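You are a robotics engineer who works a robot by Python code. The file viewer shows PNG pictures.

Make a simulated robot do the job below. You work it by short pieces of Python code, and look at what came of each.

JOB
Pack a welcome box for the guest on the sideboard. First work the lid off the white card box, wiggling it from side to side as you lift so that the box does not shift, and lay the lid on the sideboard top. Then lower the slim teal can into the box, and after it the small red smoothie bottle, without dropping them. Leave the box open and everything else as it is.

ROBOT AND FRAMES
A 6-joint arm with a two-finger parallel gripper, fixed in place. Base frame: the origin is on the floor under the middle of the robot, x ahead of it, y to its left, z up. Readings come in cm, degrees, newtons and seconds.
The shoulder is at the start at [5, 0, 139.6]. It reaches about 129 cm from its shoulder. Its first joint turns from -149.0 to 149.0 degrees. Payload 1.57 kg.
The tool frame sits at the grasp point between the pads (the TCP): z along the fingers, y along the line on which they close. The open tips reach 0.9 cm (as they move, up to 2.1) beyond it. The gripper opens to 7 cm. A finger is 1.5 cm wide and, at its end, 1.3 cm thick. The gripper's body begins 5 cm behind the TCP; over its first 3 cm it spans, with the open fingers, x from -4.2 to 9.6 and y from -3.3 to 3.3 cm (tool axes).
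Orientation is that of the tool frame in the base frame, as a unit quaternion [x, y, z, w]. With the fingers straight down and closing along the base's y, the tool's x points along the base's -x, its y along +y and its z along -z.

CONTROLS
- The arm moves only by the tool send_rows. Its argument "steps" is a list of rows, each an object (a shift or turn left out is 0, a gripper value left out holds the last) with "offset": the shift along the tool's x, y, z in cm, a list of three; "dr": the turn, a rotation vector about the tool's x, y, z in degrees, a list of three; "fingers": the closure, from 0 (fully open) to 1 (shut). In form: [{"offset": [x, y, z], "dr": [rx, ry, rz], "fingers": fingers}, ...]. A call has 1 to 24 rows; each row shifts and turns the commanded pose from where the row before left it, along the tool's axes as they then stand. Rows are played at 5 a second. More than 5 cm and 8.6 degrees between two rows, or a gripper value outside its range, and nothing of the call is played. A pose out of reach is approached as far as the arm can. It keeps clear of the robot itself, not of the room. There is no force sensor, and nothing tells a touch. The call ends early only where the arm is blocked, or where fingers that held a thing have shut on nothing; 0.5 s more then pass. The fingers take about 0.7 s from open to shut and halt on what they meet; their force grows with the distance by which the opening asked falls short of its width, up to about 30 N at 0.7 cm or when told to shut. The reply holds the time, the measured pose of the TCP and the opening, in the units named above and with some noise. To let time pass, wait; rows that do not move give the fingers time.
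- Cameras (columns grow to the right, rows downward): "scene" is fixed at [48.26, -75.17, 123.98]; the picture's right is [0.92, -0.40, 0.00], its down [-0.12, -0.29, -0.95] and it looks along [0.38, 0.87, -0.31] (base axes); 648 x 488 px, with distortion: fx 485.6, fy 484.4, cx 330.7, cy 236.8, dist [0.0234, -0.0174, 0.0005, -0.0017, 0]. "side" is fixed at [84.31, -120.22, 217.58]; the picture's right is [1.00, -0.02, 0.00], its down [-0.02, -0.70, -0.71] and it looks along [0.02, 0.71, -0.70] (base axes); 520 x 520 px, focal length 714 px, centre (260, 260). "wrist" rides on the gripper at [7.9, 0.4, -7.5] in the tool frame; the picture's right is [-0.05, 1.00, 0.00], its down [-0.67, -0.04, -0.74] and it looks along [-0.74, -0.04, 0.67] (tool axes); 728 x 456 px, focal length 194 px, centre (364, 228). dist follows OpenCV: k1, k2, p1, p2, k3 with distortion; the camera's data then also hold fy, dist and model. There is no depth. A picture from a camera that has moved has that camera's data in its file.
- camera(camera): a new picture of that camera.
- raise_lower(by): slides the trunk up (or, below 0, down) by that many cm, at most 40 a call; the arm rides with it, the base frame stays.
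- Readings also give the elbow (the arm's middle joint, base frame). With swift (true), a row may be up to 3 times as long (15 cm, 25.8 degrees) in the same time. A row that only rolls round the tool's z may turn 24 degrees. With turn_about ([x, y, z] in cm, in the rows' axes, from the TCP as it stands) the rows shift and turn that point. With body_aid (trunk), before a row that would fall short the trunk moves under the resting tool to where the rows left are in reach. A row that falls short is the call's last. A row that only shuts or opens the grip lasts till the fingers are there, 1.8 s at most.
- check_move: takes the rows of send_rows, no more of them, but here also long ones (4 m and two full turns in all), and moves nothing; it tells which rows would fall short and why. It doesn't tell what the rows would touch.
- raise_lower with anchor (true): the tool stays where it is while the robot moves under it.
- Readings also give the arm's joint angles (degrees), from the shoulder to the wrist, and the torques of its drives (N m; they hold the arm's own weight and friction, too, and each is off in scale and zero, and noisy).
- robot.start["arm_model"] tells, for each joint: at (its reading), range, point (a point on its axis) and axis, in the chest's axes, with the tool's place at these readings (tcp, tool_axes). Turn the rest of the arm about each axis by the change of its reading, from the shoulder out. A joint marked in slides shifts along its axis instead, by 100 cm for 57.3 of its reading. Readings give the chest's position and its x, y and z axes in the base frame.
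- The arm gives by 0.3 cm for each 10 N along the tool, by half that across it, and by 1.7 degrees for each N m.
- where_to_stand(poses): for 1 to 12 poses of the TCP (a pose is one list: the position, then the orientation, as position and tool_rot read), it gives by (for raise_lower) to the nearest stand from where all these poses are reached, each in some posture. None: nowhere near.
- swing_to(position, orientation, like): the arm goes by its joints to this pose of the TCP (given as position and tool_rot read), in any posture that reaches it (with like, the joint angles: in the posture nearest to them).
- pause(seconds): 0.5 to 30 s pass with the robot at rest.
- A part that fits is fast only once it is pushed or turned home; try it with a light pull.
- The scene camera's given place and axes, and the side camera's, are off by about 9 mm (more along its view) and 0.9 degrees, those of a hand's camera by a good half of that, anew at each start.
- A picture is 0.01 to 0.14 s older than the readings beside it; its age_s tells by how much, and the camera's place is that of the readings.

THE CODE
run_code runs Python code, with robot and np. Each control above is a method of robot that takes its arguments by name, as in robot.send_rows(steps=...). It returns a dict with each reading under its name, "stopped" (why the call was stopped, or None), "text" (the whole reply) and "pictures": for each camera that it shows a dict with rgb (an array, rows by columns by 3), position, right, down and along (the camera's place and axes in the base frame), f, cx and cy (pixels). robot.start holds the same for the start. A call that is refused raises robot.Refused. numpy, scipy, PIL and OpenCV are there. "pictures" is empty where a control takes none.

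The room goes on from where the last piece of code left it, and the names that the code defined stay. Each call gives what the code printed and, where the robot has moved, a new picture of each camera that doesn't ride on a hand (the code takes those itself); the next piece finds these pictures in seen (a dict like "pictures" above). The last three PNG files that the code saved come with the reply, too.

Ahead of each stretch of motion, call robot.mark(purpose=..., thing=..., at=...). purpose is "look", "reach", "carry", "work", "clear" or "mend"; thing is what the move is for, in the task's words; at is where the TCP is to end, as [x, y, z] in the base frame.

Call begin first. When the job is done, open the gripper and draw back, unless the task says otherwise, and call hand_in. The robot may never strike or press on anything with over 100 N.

Request:
begin()

```text
The code runs in /workdir/runs/start0.
time_s: 0.0
position: [63.12, -23.73, 121.01]
tool_rot: [0.0, 1.0, 0.0, 0.0]
opening: 6.97
joint angles: [22.1, 0.0, 4.4, 4.1, 0.0, -90.0, -22.1]
joint torques: [-0.01, -0.05, -0.3, 0.26, 0.0, -0.04, -0.01]
elbow: [54.09, -19.74, 139.5]
trunk travel left (down, up): [-89.1, 7.9]
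chest position: [0.03, 0.13, 139.52]
chest axes: [[1.0, 0.0, 0.0001], [0.0, 1.0, 0.0], [-0.0001, 0.0, 1.0]]
at 0 s; pictures: scene, side
```

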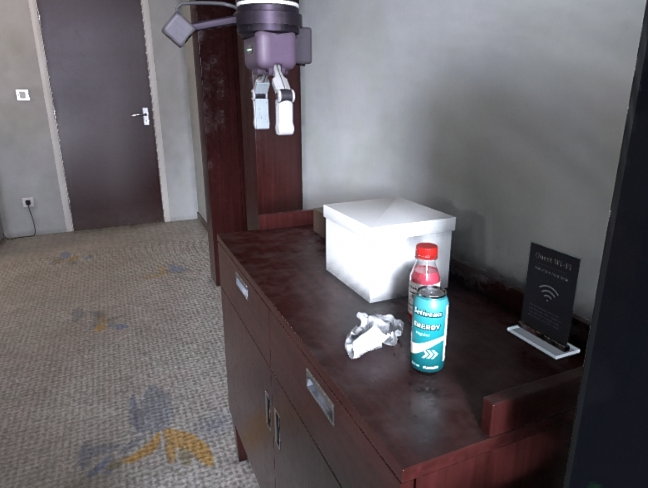

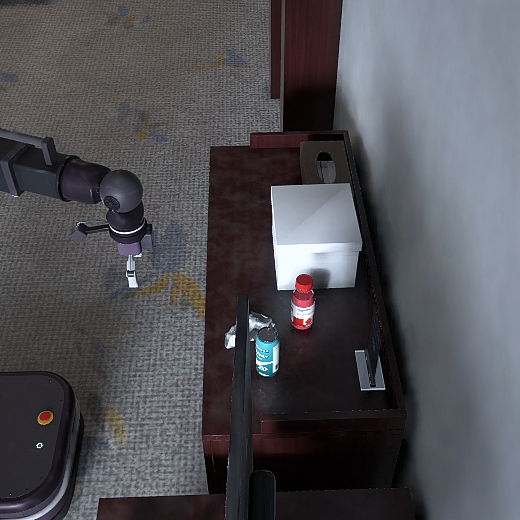

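```python
import numpy as np, cv2, json
from PIL import Image
print(robot.start.keys())
print(robot.start['text'])
print(robot.start['arm_model'])
P=robot.start['pictures']
for k,v in P.items():
    print(k,{a:b for a,b in v.items() if a!='rgb'})
w=robot.camera(camera='wrist')
print(w['text'])
W0=w['pictures']['wrist']
print({a:b for a,b in W0.items() if a!='rgb'})
def save(img,name,box=None,s=1):
    im=Image.fromarray(np.asarray(img).astype(np.uint8))
    if box: im=im.crop(box)
    im=im.resize((int(im.width*s),int(im.height*s)),Image.BICUBIC)
    im.save(name)
save(P['scene']['rgb'],'a.png',(280,170,600,420),4)
save(P['side']['rgb'],'b.png',(190,120,430,440),4)
save(W0['rgb'],'c.png',None,2)
```

```text
dict_keys(['stopped', 'text', 'time_s', 'position', 'tool_rot', 'opening', 'joint angles', 'joint torques', 'elbow', 'trunk travel left (down, up)', 'chest position', 'chest axes', 'pictures', 'arm_model'])
time_s: 0.0
position: [63.12, -23.73, 121.01]
tool_rot: [0.0, 1.0, 0.0, 0.0]
opening: 6.97
joint angles: [22.1, 0.0, 4.4, 4.1, 0.0, -90.0, -22.1]
joint torques: [-0.01, -0.05, -0.3, 0.26, 0.0, -0.04, -0.01]
elbow: [54.09, -19.74, 139.5]
trunk travel left (down, up): [-89.1, 7.9]
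chest position: [0.03, 0.13, 139.52]
chest axes: [[1.0, 0.0, 0.0001], [0.0, 1.0, 0.0], [-0.0001, 0.0, 1.0]]
{'at': [22.12, 0.01, 4.37, 4.13, 0.0, -90.0, -22.12], 'range': [[-147.0, 147.0], [0.0, 0.0], [0.0, 18.0], [0.0, 18.0], [-164.0, 164.0], [-115.0, 115.0], [-172.0, 172.0]], 'point': [[5.01, 0.0, -10.99], [5.01, 0.0, 0.01], [45.42, -16.43, 0.01], [53.96, -19.9, 0.01], [53.96, -19.9, 0.01], [63.22, -23.66, 0.01], [63.22, -23.66, -6.49]], 'axis': [[-0.0001, 0.0, -1.0], [0.0, 0.0, 0.0], [0.9264, -0.3766, -0.0001], [0.9264, -0.3766, -0.0001], [0.9264, -0.3766, -0.0001], [-0.3766, -0.9264, 0.0], [-0.0001, 0.0, -1.0]], 'slides': [False, False, True, True, False, False, False], 'tcp': [63.22, -23.66, -18.6], 'tool_axes': [[-1.0, 0.0, 0.0001], [0.0, 1.0, 0.0], [-0.0001, 0.0, -1.0]]}
scene {'position': array([ 48.26, -75.17, 123.98]), 'right': array([ 0.9186, -0.3951,  0.    ]), 'down': array([-0.1228, -0.2856, -0.9504]), 'along': array([ 0.3755,  0.8731, -0.3109]), 'f': 485.6, 'cx': 330.7, 'cy': 236.8, 'fy': 484.4, 'dist': array([ 0.0234, -0.0174,  0.0005, -0.0017,  0.    ]), 'model': 'radial', 'age_s': 0.049}
wrist {'position': array([ 55.38, -23.15, 128.54]), 'right': array([ 5.300e-02,  9.986e-01, -7.000e-04]), 'down': array([ 0.6657, -0.0348,  0.7455]), 'along': array([ 0.7443, -0.0399, -0.6666]), 'f': 193.8, 'cx': 364.0, 'cy': 228.0, 'age_s': 0.044}
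side {'position': array([  84.31, -120.22,  217.58]), 'right': array([ 0.9997, -0.0242,  0.    ]), 'down': array([-0.0171, -0.7044, -0.7096]), 'along': array([ 0.0172,  0.7094, -0.7046]), 'f': 714.3, 'cx': 260.0, 'cy': 260.0, 'age_s': 0.041}
taken
{'position': array([ 55.38, -23.15, 128.54]), 'right': array([ 5.300e-02,  9.986e-01, -7.000e-04]), 'down': array([ 0.6657, -0.0348,  0.7455]), 'along': array([ 0.7443, -0.0399, -0.6666]), 'f': 193.8, 'cx': 364.0, 'cy': 228.0, 'age_s': 0.044}
at 0 s; pictures: a.png, b.png, c.png
```

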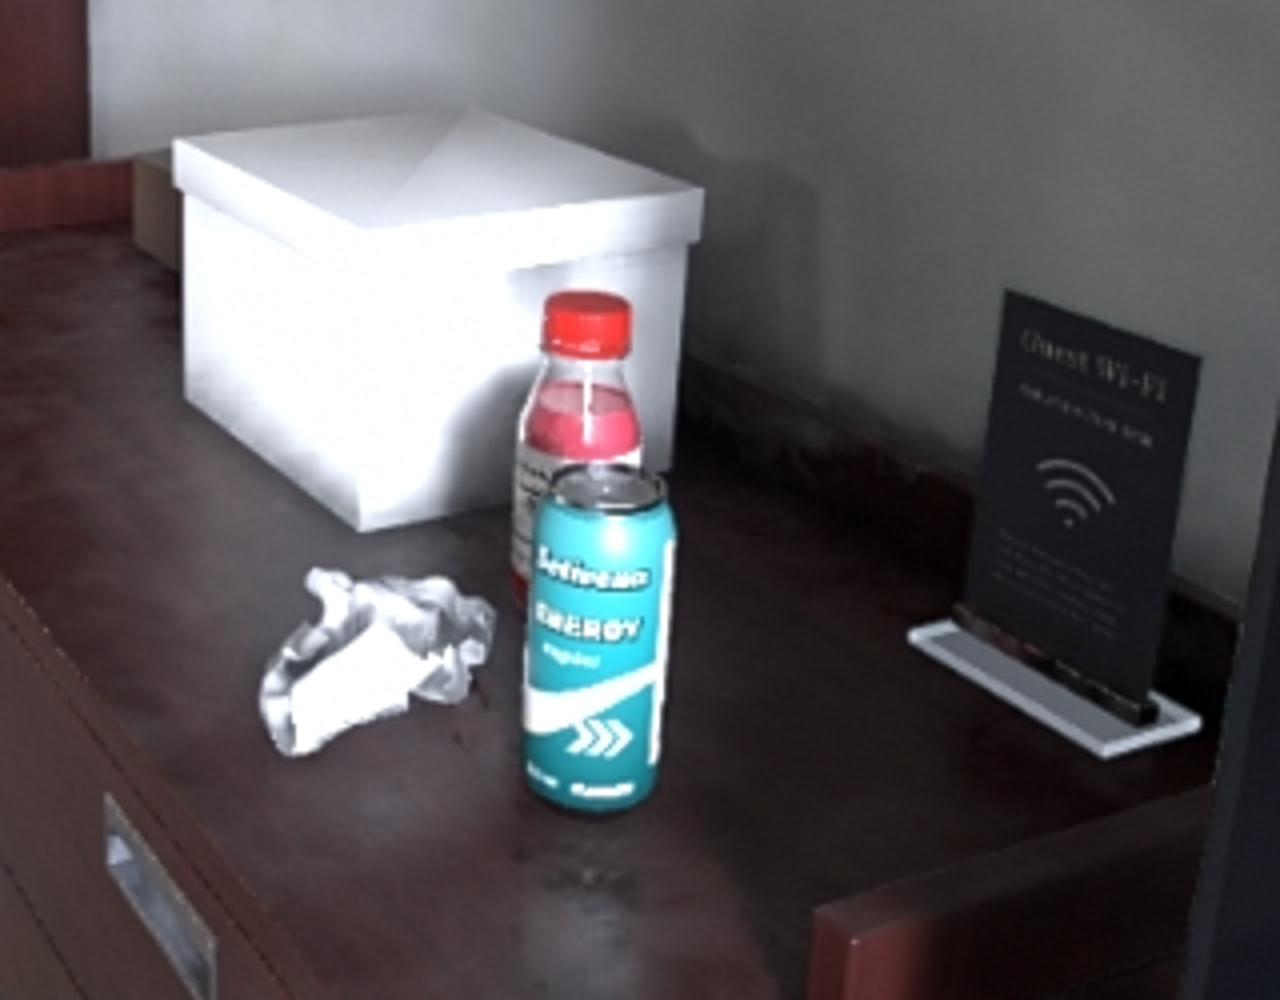

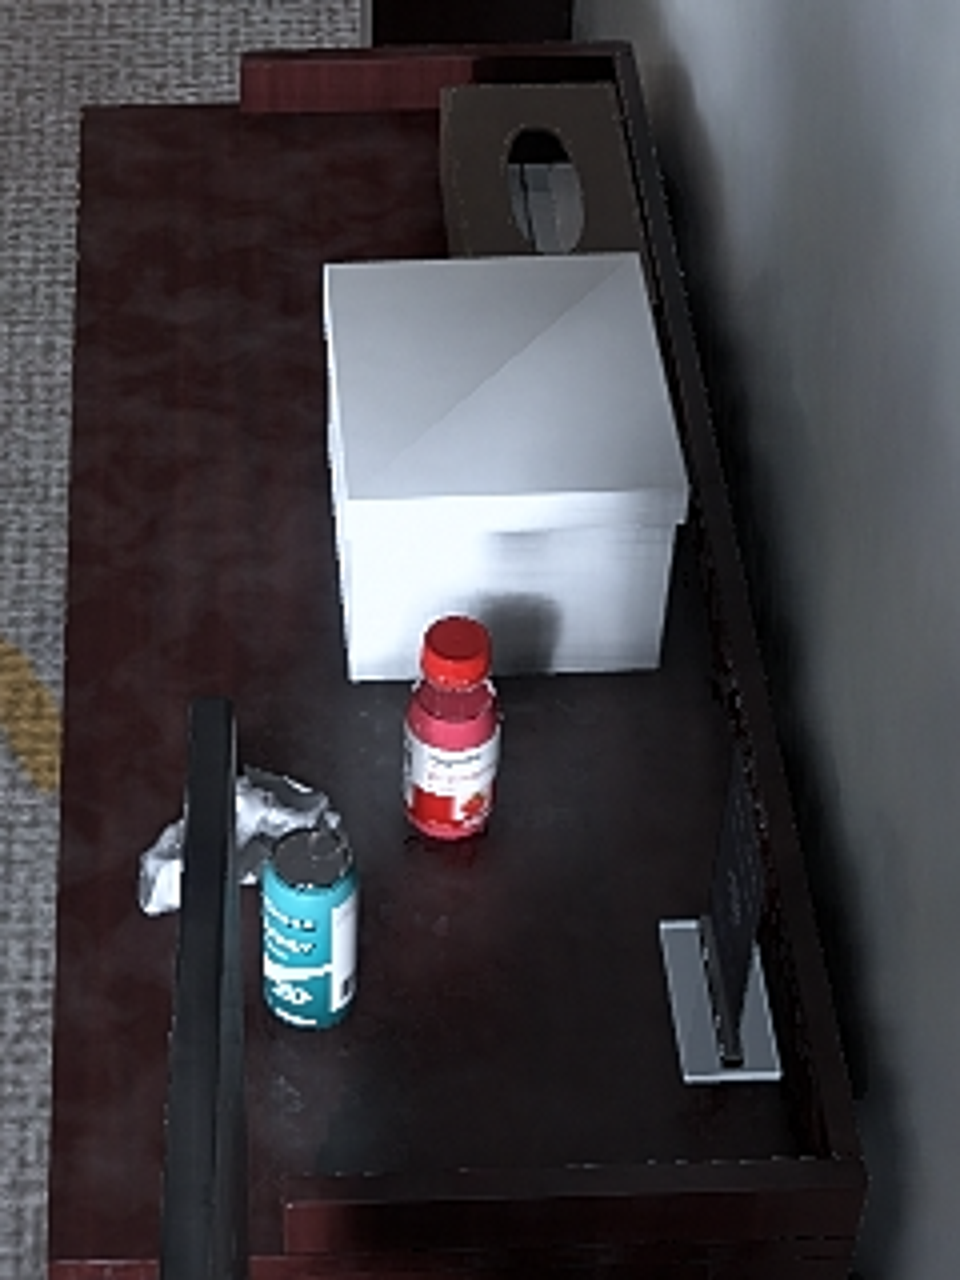

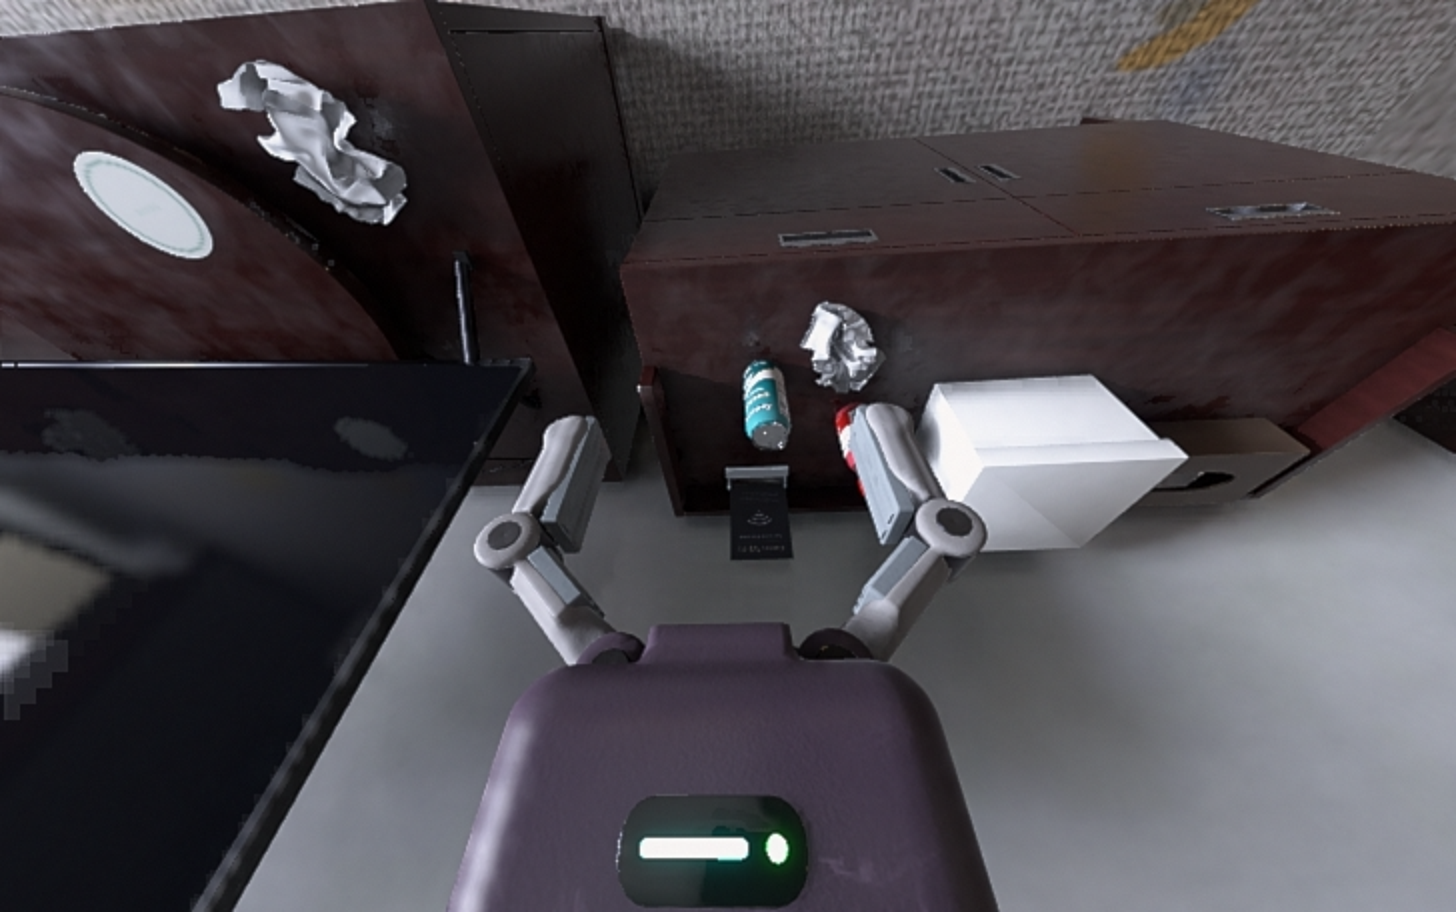

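```python
def ray(c,u,v):
    fy=c.get('fy',c['f'])
    if 'dist' in c:
        K=np.array([[c['f'],0,c['cx']],[0,fy,c['cy']],[0,0,1]])
        x,y=cv2.undistortPoints(np.array([[[u,v]]],float),K,np.array(c['dist'],float))[0,0]
    else:
        x,y=(u-c['cx'])/c['f'],(v-c['cy'])/fy
    d=np.array(c['along'])+x*np.array(c['right'])+y*np.array(c['down'])
    return np.array(c['position'],float),d/np.linalg.norm(d)
def proj(c,p):
    q=np.array(p,float)-c['position']
    z=q@c['along']; x=q@c['right']/z; y=q@c['down']/z
    if 'dist' in c:
        k1,k2,p1,p2,k3=c['dist']; r2=x*x+y*y; f=1+k1*r2+k2*r2*r2+k3*r2**3
        x,y=x*f+2*p1*x*y+p2*(r2+2*x*x), y*f+p1*(r2+2*y*y)+2*p2*x*y
    return np.array([c['cx']+c['f']*x,c['cy']+c.get('fy',c['f'])*y])
def tri(obs):
    A=np.zeros((3,3));b=np.zeros(3)
    R=[ray(c,*uv) for c,uv in obs]
    for o,d in R:
        M=np.eye(3)-np.outer(d,d);A+=M;b+=M@o
    p=np.linalg.solve(A,b)
    return p.round(2),[round(float(np.linalg.norm(np.cross(p-o,d))),2) for o,d in R]
def onz(c,uv,z):
    o,d=ray(c,*uv); return (o+d*(z-o[2])/d[2]).round(2)
SC=P['scene'];SD=P['side']
sc=lambda u,v:(280+(u+.5)/4-.5,170+(v+.5)/4-.5)
sd=lambda u,v:(190+(u+.5)/4-.5,120+(v+.5)/4-.5)
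wr=lambda u,v:((u+.5)/2-.5,(v+.5)/2-.5)
pts={'A':[(SC,sc(174,140)),(SD,sd(325,265)),(W0,wr(1187,456))],
'B':[(SC,sc(472,108)),(SD,sd(638,254)),(W0,wr(1080,547))],
'C':[(SC,sc(704,188)),(SD,sd(688,485))],
'D':[(SC,sc(362,229)),(SD,sd(346,499)),(W0,wr(983,467))],
'Dbot':[(SC,sc(362,531)),(SD,sd(351,680)),(W0,wr(936,384))],
'Cbot':[(SC,sc(672,468)),(SD,sd(658,666))],
'Abot':[(SC,sc(186,399)),(W0,wr(1090,375))],
'Clidlow':[(SC,sc(700,240)),(SD,sd(685,521))],
'cantop':[(SC,sc(609,486)),(SD,sd(311,858)),(W0,wr(770,435))],
'bottop':[(SC,sc(589,303)),(SD,sd(457,636))],
'sb_corner_fl':[(SC,(218,234)),(SD,sd(83,106))],
'sb_corner_fr':[(SC,(404,470)),(SD,sd(50,1258)),(W0,wr(621,266))],
}
for k,v in pts.items(): print(k,*tri(v))
save(P['scene']['rgb'],'a.png',None,2)
save(P['side']['rgb'],'b.png',None,2)
save(P['scene']['rgb'],'c.png',(150,0,350,150),6)
```

```text
A [91.42 29.17 96.68] [1.48, 0.65, 1.52]
B [112.19  29.2   97.04] [1.86, 0.55, 1.73]
C [113.01   7.9   95.68] [0.63, 0.63]
D [91.7   5.55 97.45] [1.27, 0.53, 1.25]
Dbot [92.41  6.13 80.59] [1.1, 0.61, 1.17]
Cbot [112.66   8.15  79.03] [0.57, 0.57]
Abot [93.9  31.36 78.03] [1.24, 1.24]
Clidlow [113.08   7.87  92.68] [0.56, 0.56]
cantop [ 88.67 -19.87  94.39] [0.78, 0.39, 0.78]
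bottop [97.87 -3.79 94.81] [0.57, 0.57]
sb_corner_fl [73.1  75.02 76.88] [0.66, 0.66]
sb_corner_fr [ 73.81 -36.83  81.17] [0.39, 0.43, 0.07]
at 0 s; pictures: a.png, b.png, c.png
```

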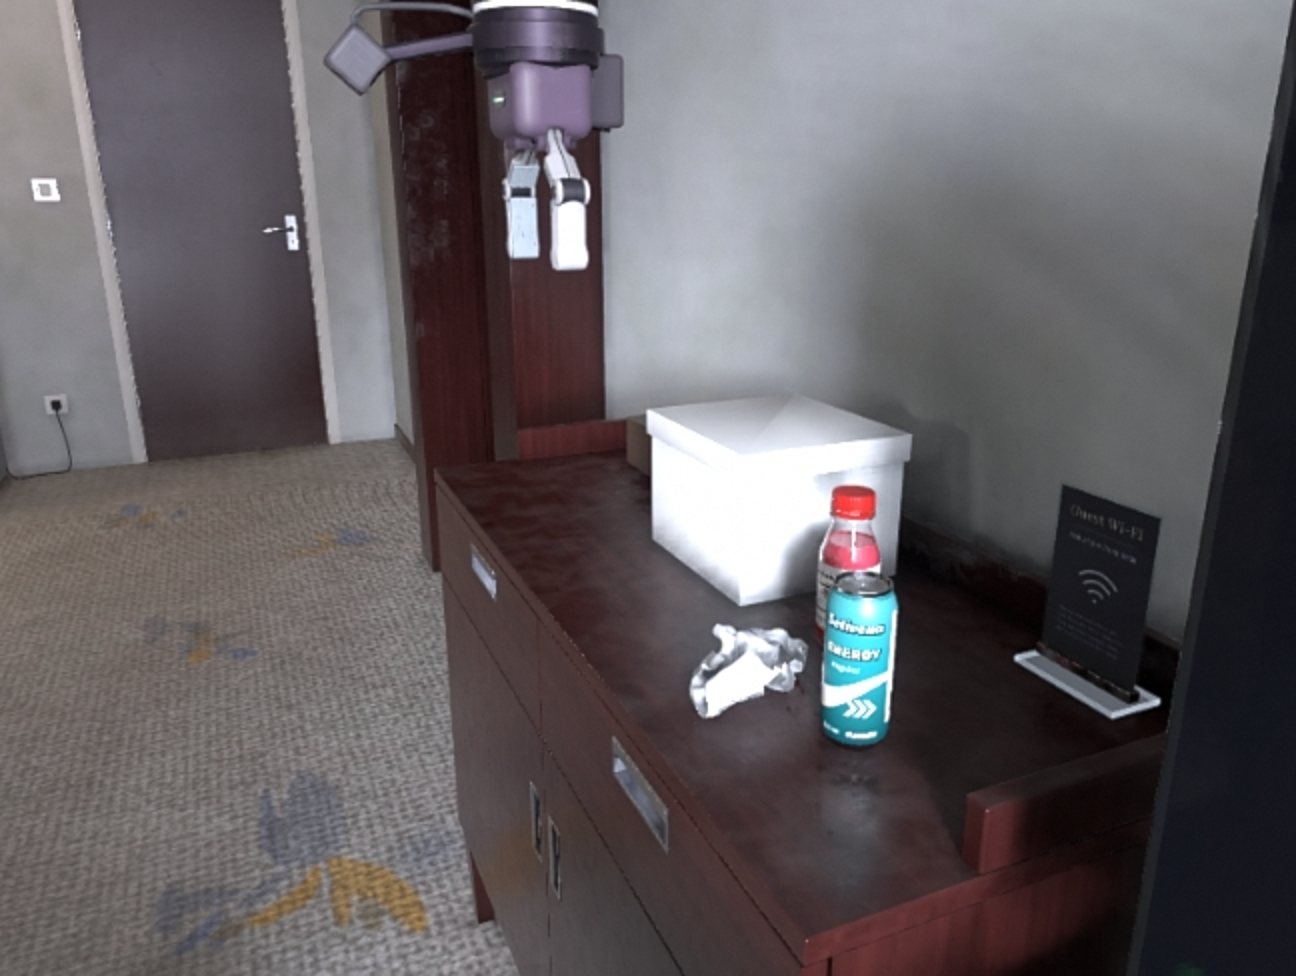

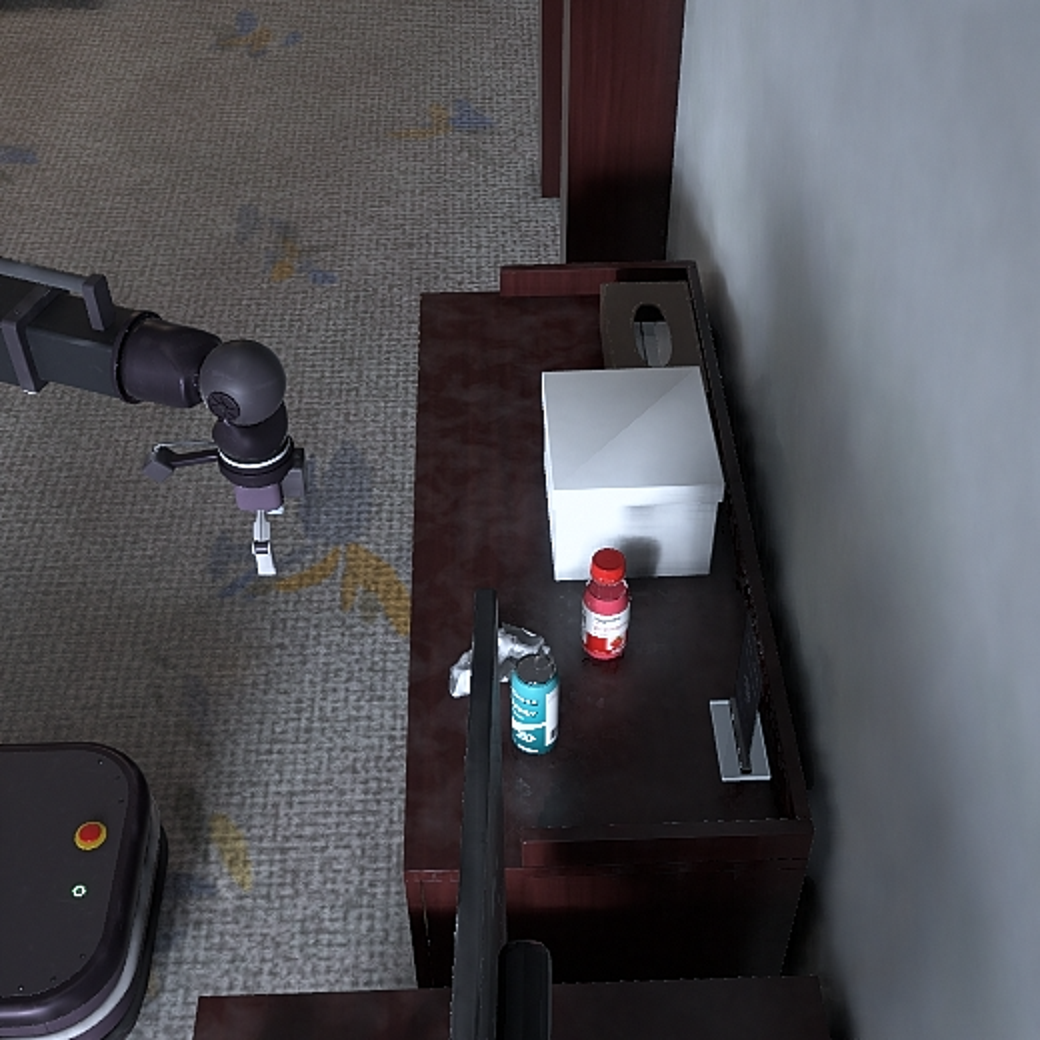

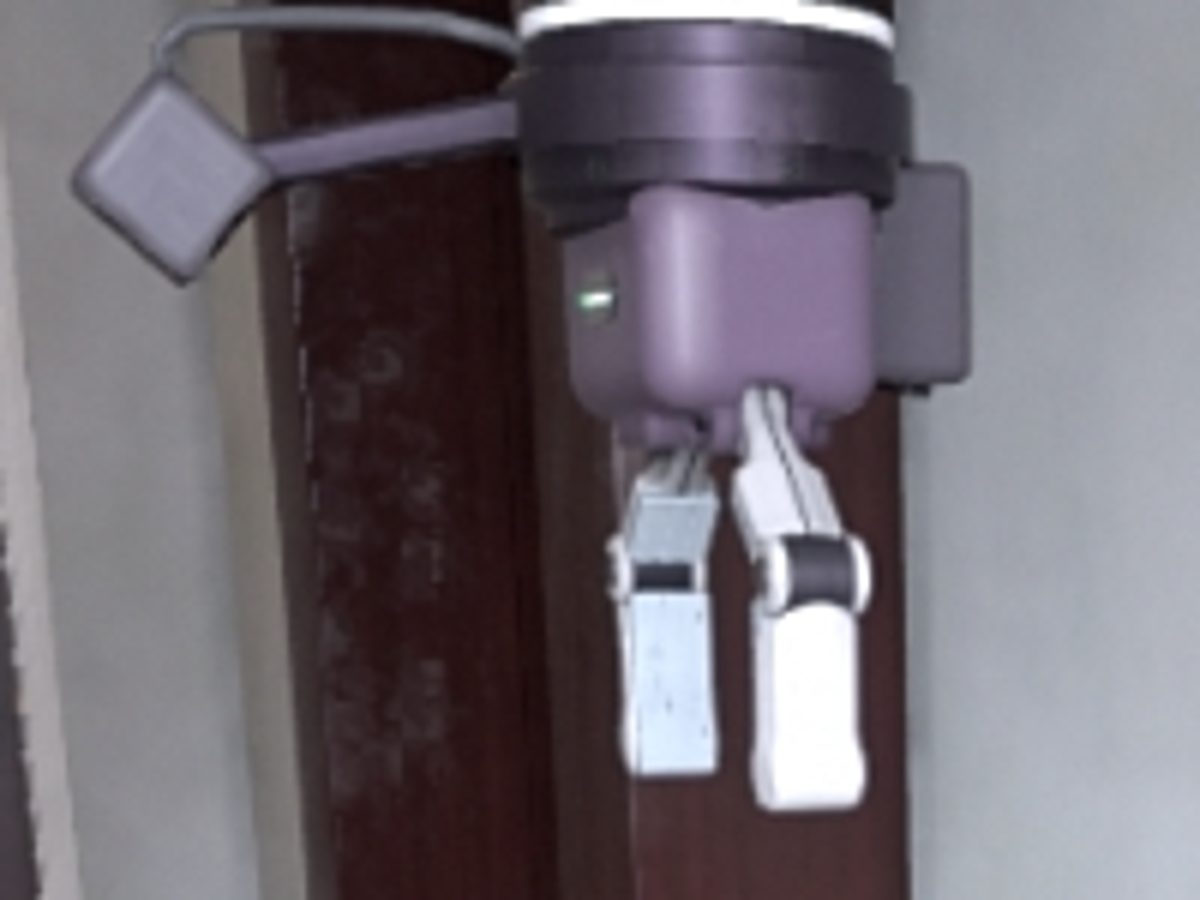

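```python
def avg(cam,n=6):
    L=[robot.camera(camera=cam)['pictures'][cam] for _ in range(n)]
    c=dict(L[-1]); c['rgb']=np.mean([l['rgb'].astype(float) for l in L],0)
    for k in ['position','right','down','along']: c[k]=np.mean([l[k] for l in L],0)
    return c
SC0=avg('scene',8);SD0=avg('side',8);W0=avg('wrist',8)
from PIL import ImageDraw
def zoom(c,name,box,s,gam=1.0,step=10,marks=()):
    a=255*(np.clip(c['rgb'],0,255)/255.)**gam
    im=Image.fromarray(a.round().astype(np.uint8)).crop(box)
    im=im.resize((int(im.width*s),int(im.height*s)),Image.BICUBIC)
    d=ImageDraw.Draw(im)
    for u in range((box[0]//step+1)*step,box[2],step):
        x=(u-box[0]+.5)*s; d.line([x,0,x,8],fill=(255,255,0)); d.text((x+2,8),str(u),fill=(255,255,0))
    for v in range((box[1]//step+1)*step,box[3],step):
        y=(v-box[1]+.5)*s; d.line([0,y,8,y],fill=(255,255,0)); d.text((10,y-5),str(v),fill=(255,255,0))
    for m in marks:
        x=(m[0]-box[0]+.5)*s;y=(m[1]-box[1]+.5)*s
        d.line([x-5,y,x+5,y],fill=(0,255,0));d.line([x,y-5,x,y+5],fill=(0,255,0))
    im.save(name)
zoom(SC0,'a.png',(315,190,465,310),9,1.5)
zoom(SD0,'b.png',(260,175,370,300),9,1.2)
zoom(W0,'c.png',(450,175,610,285),9,1.2)
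```

```text
at 0 s; pictures: a.png, b.png, c.png
```

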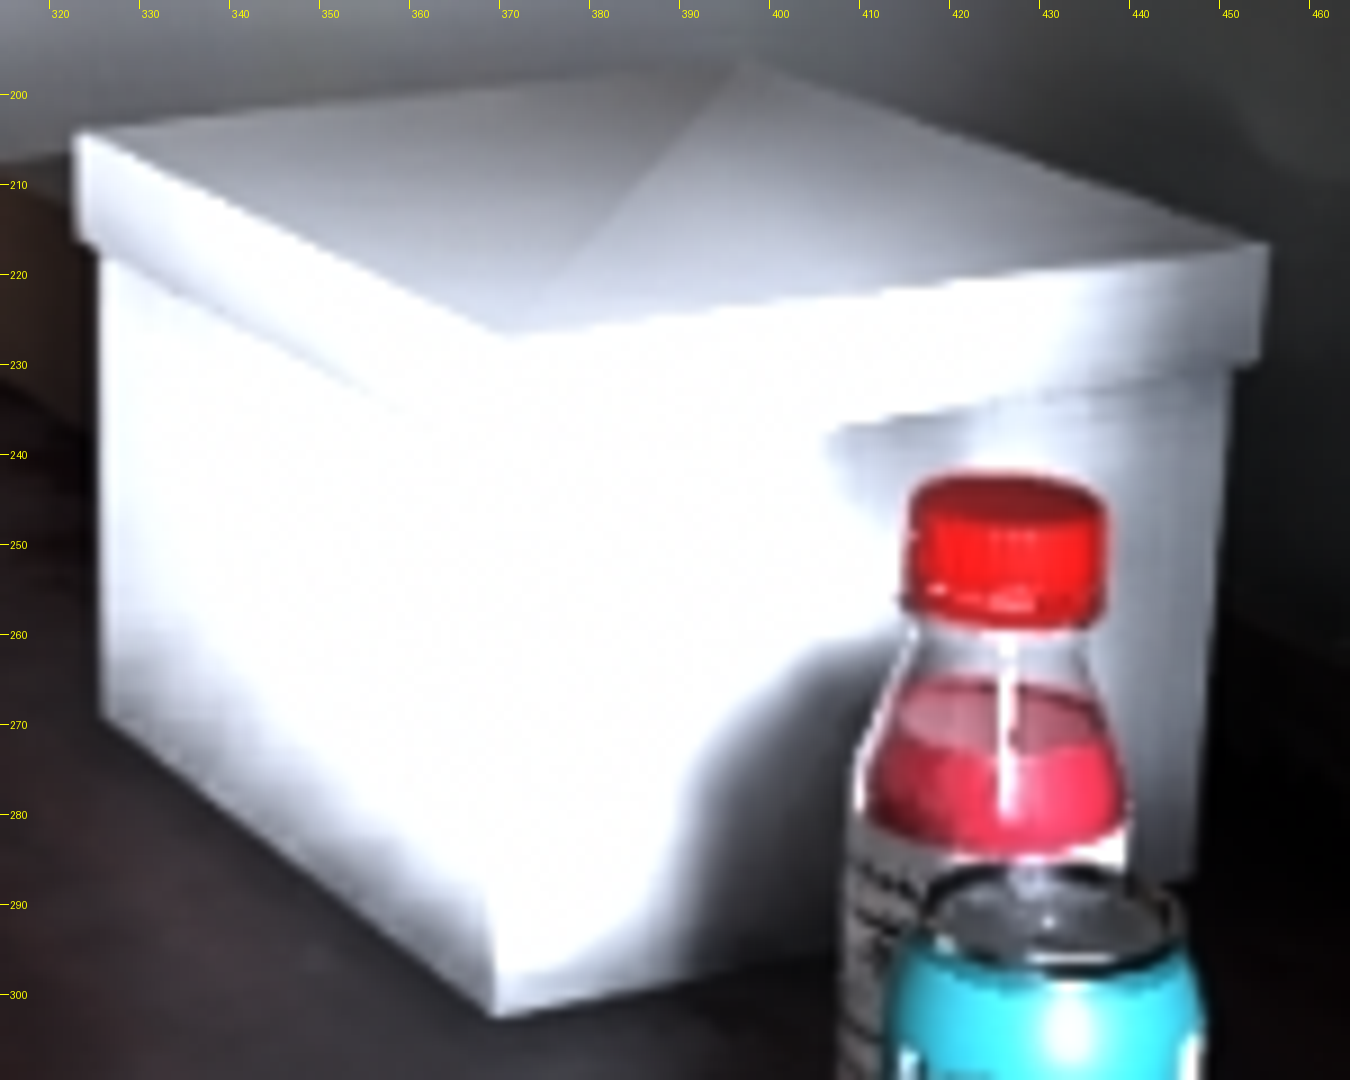

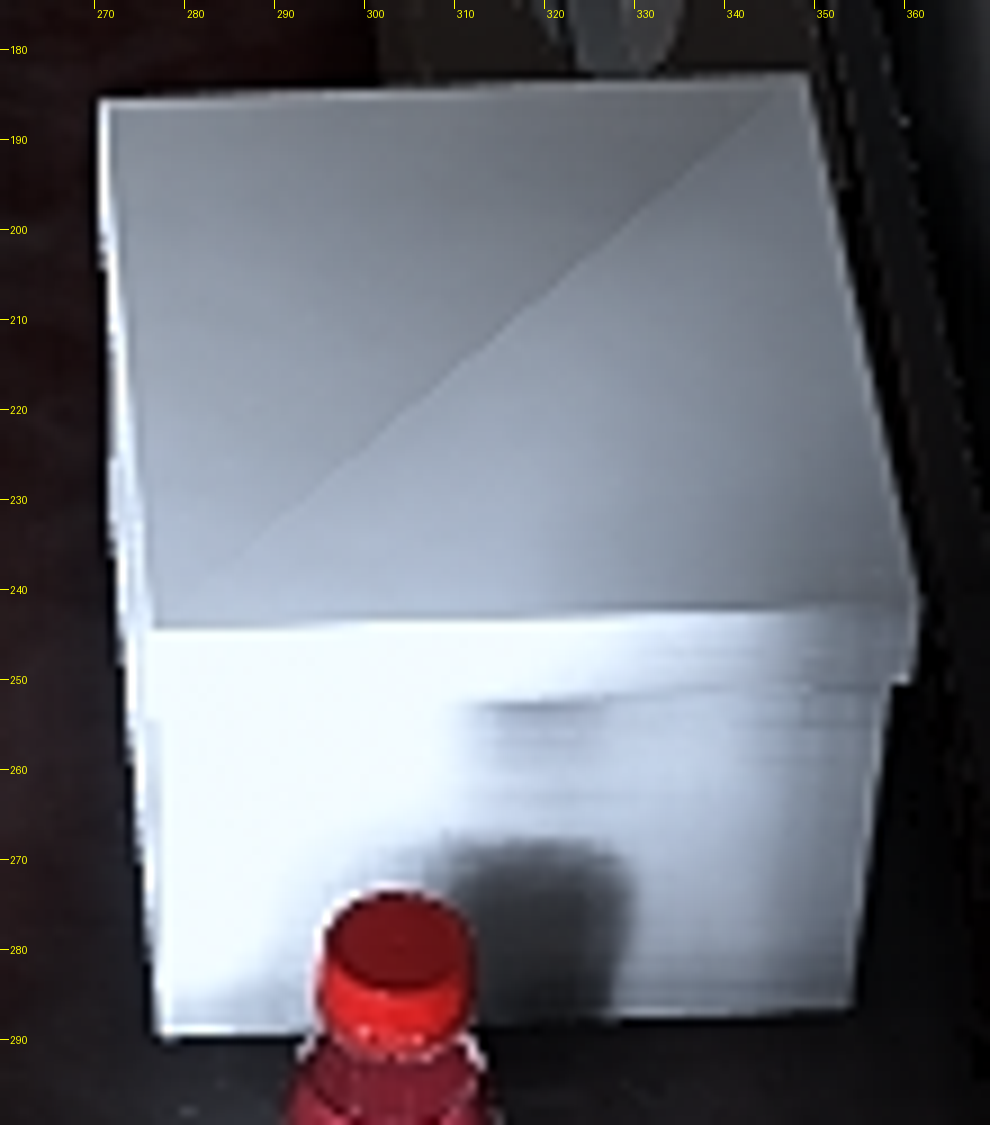

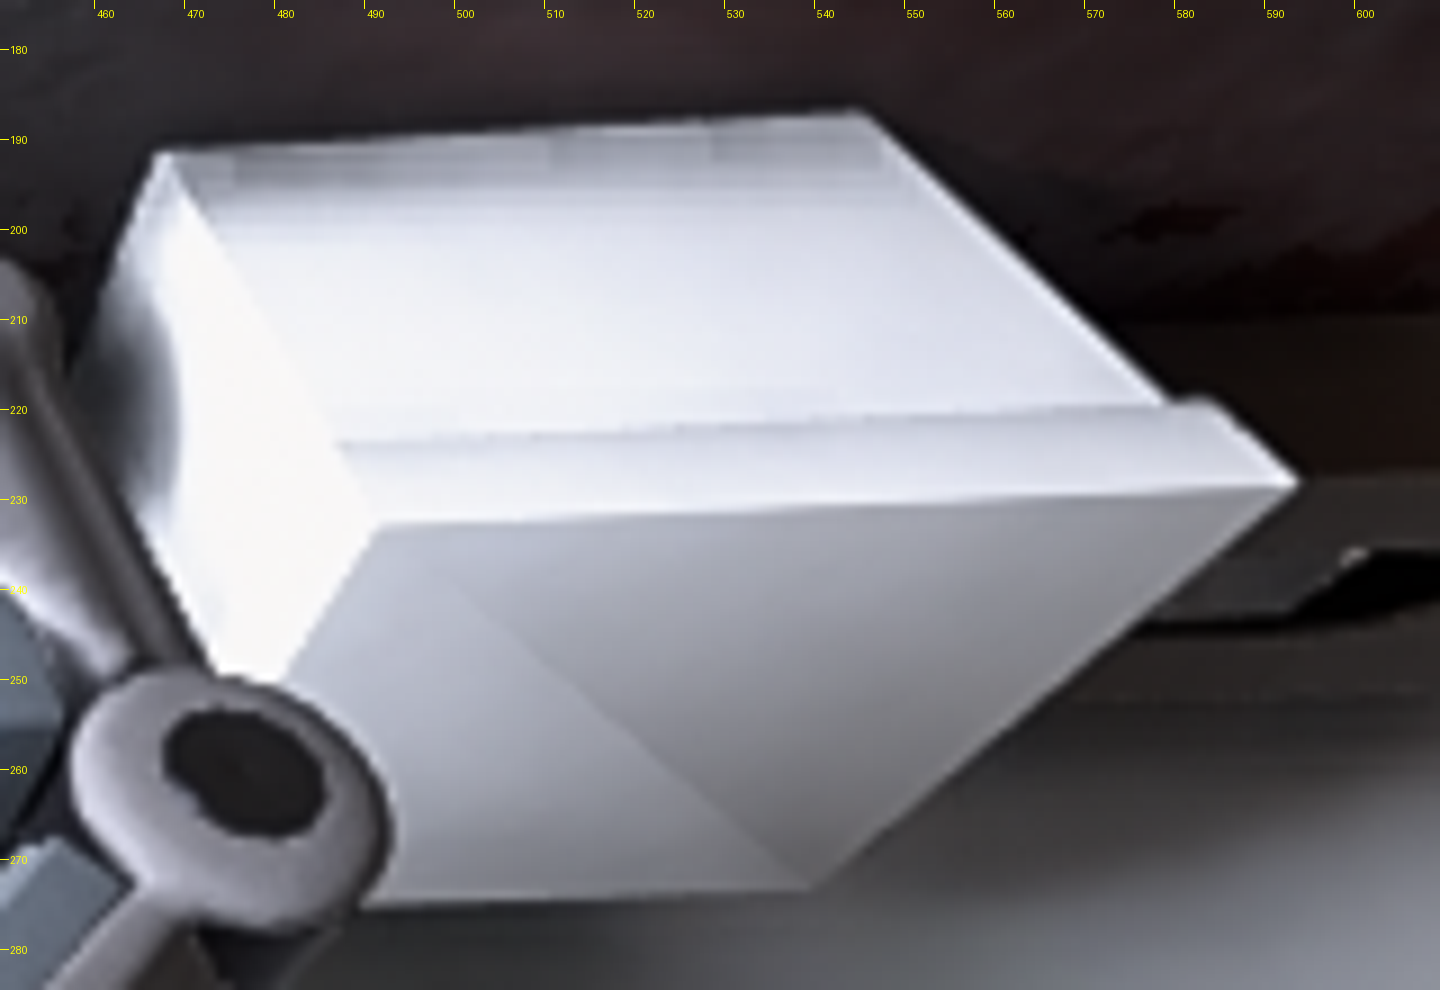

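```python
zoom(SC0,'a.png',(390,230,600,488),5,0.6)
zoom(SD0,'b.png',(190,290,420,450),6,0.6)
zoom(W0,'c.png',(295,105,455,295),6,0.6)
```

```text
at 0 s; pictures: a.png, b.png, c.png
```

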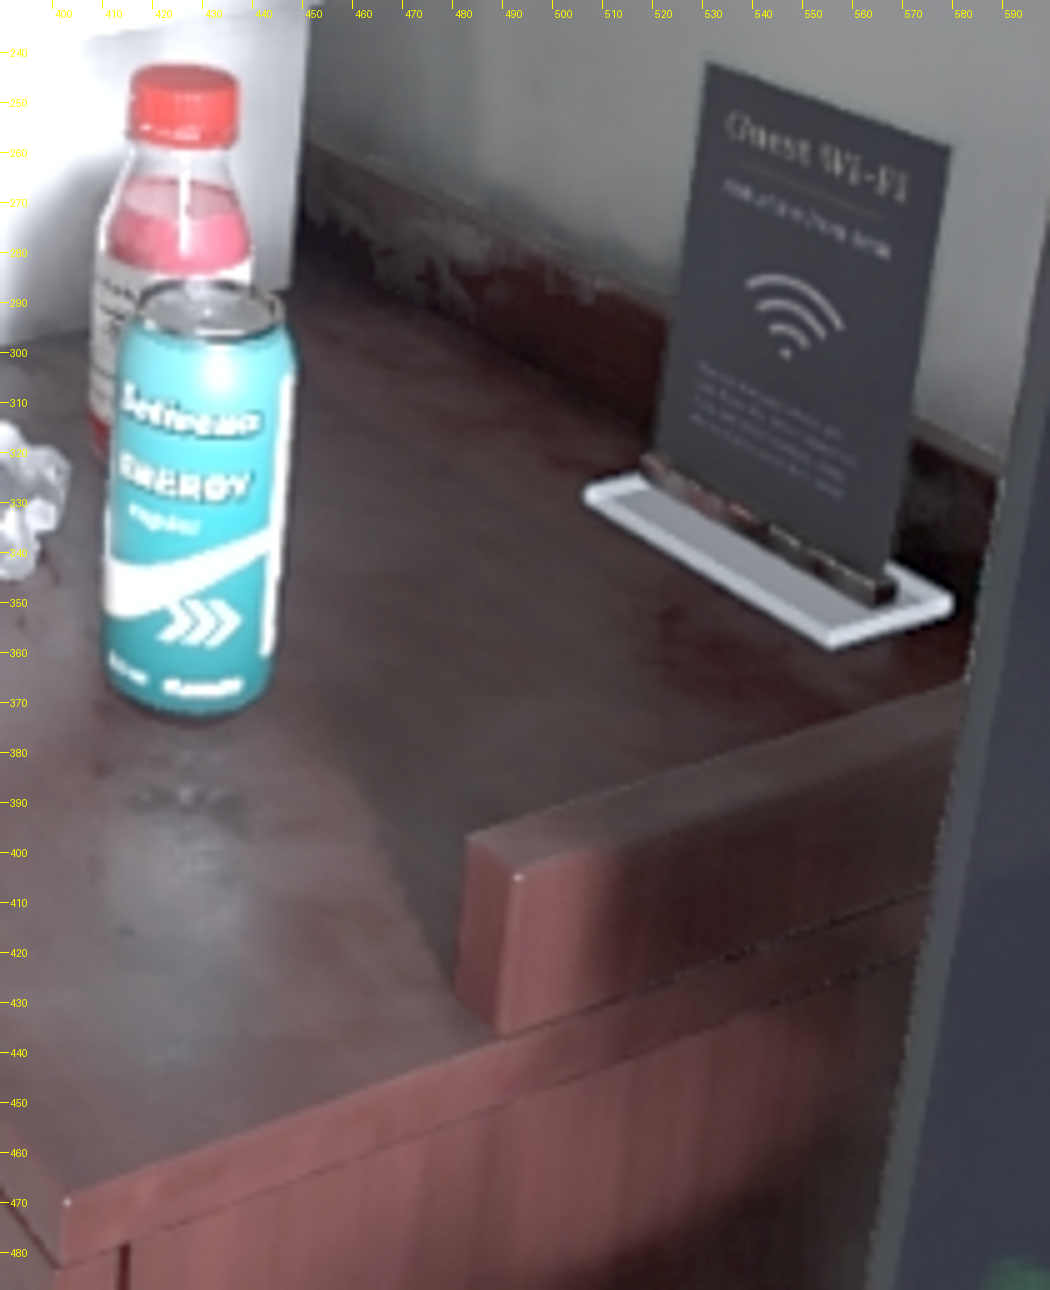

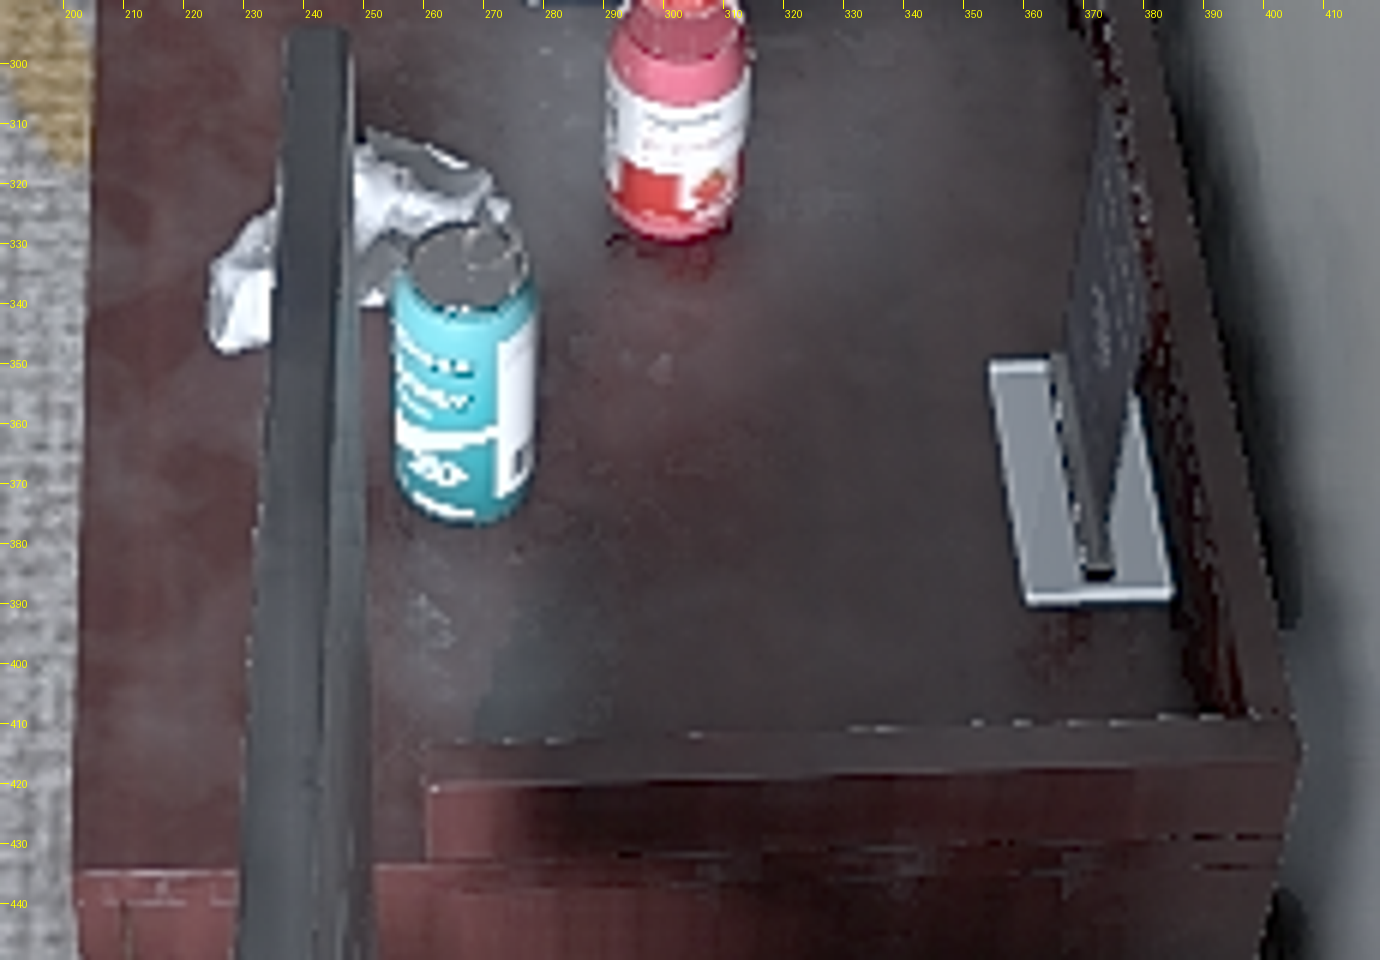

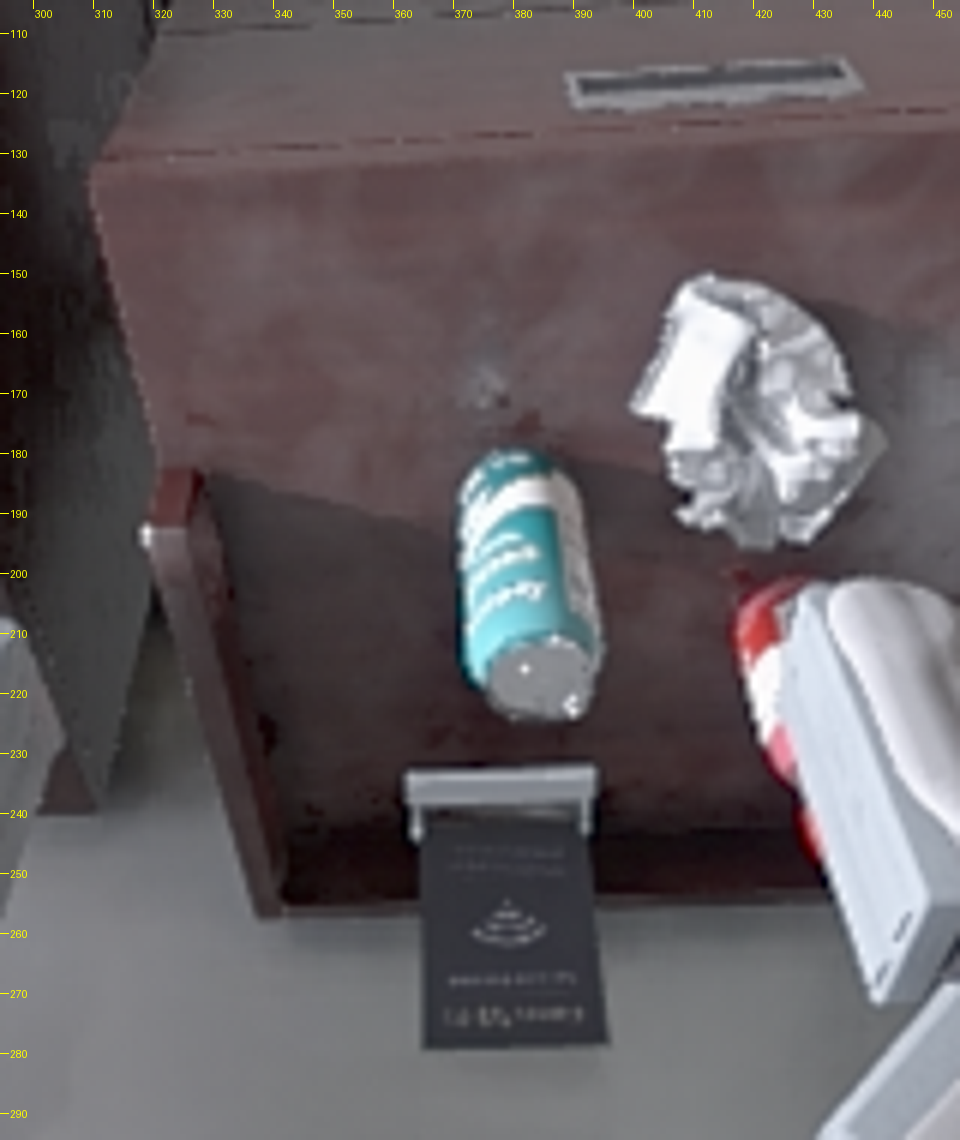

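```python
tcp=np.array([63.12,-23.73,121.01])
G=[tcp+[0,3.5,-0.9],tcp+[0,-3.5,-0.9],tcp+[0,-4.8,-0.9],tcp+[0,0,18.6],tcp+[0,0,5]]
zoom(SD0,'a.png',(60,160,170,300),8,0.7,marks=[proj(SD0,g) for g in G])
zoom(SC0,'b.png',(220,40,320,145),10,1.0,marks=[proj(SC0,g) for g in G])
zoom(SC0,'c.png',(205,190,345,310),8,0.6)
```

```text
at 0 s; pictures: a.png, b.png, c.png
```

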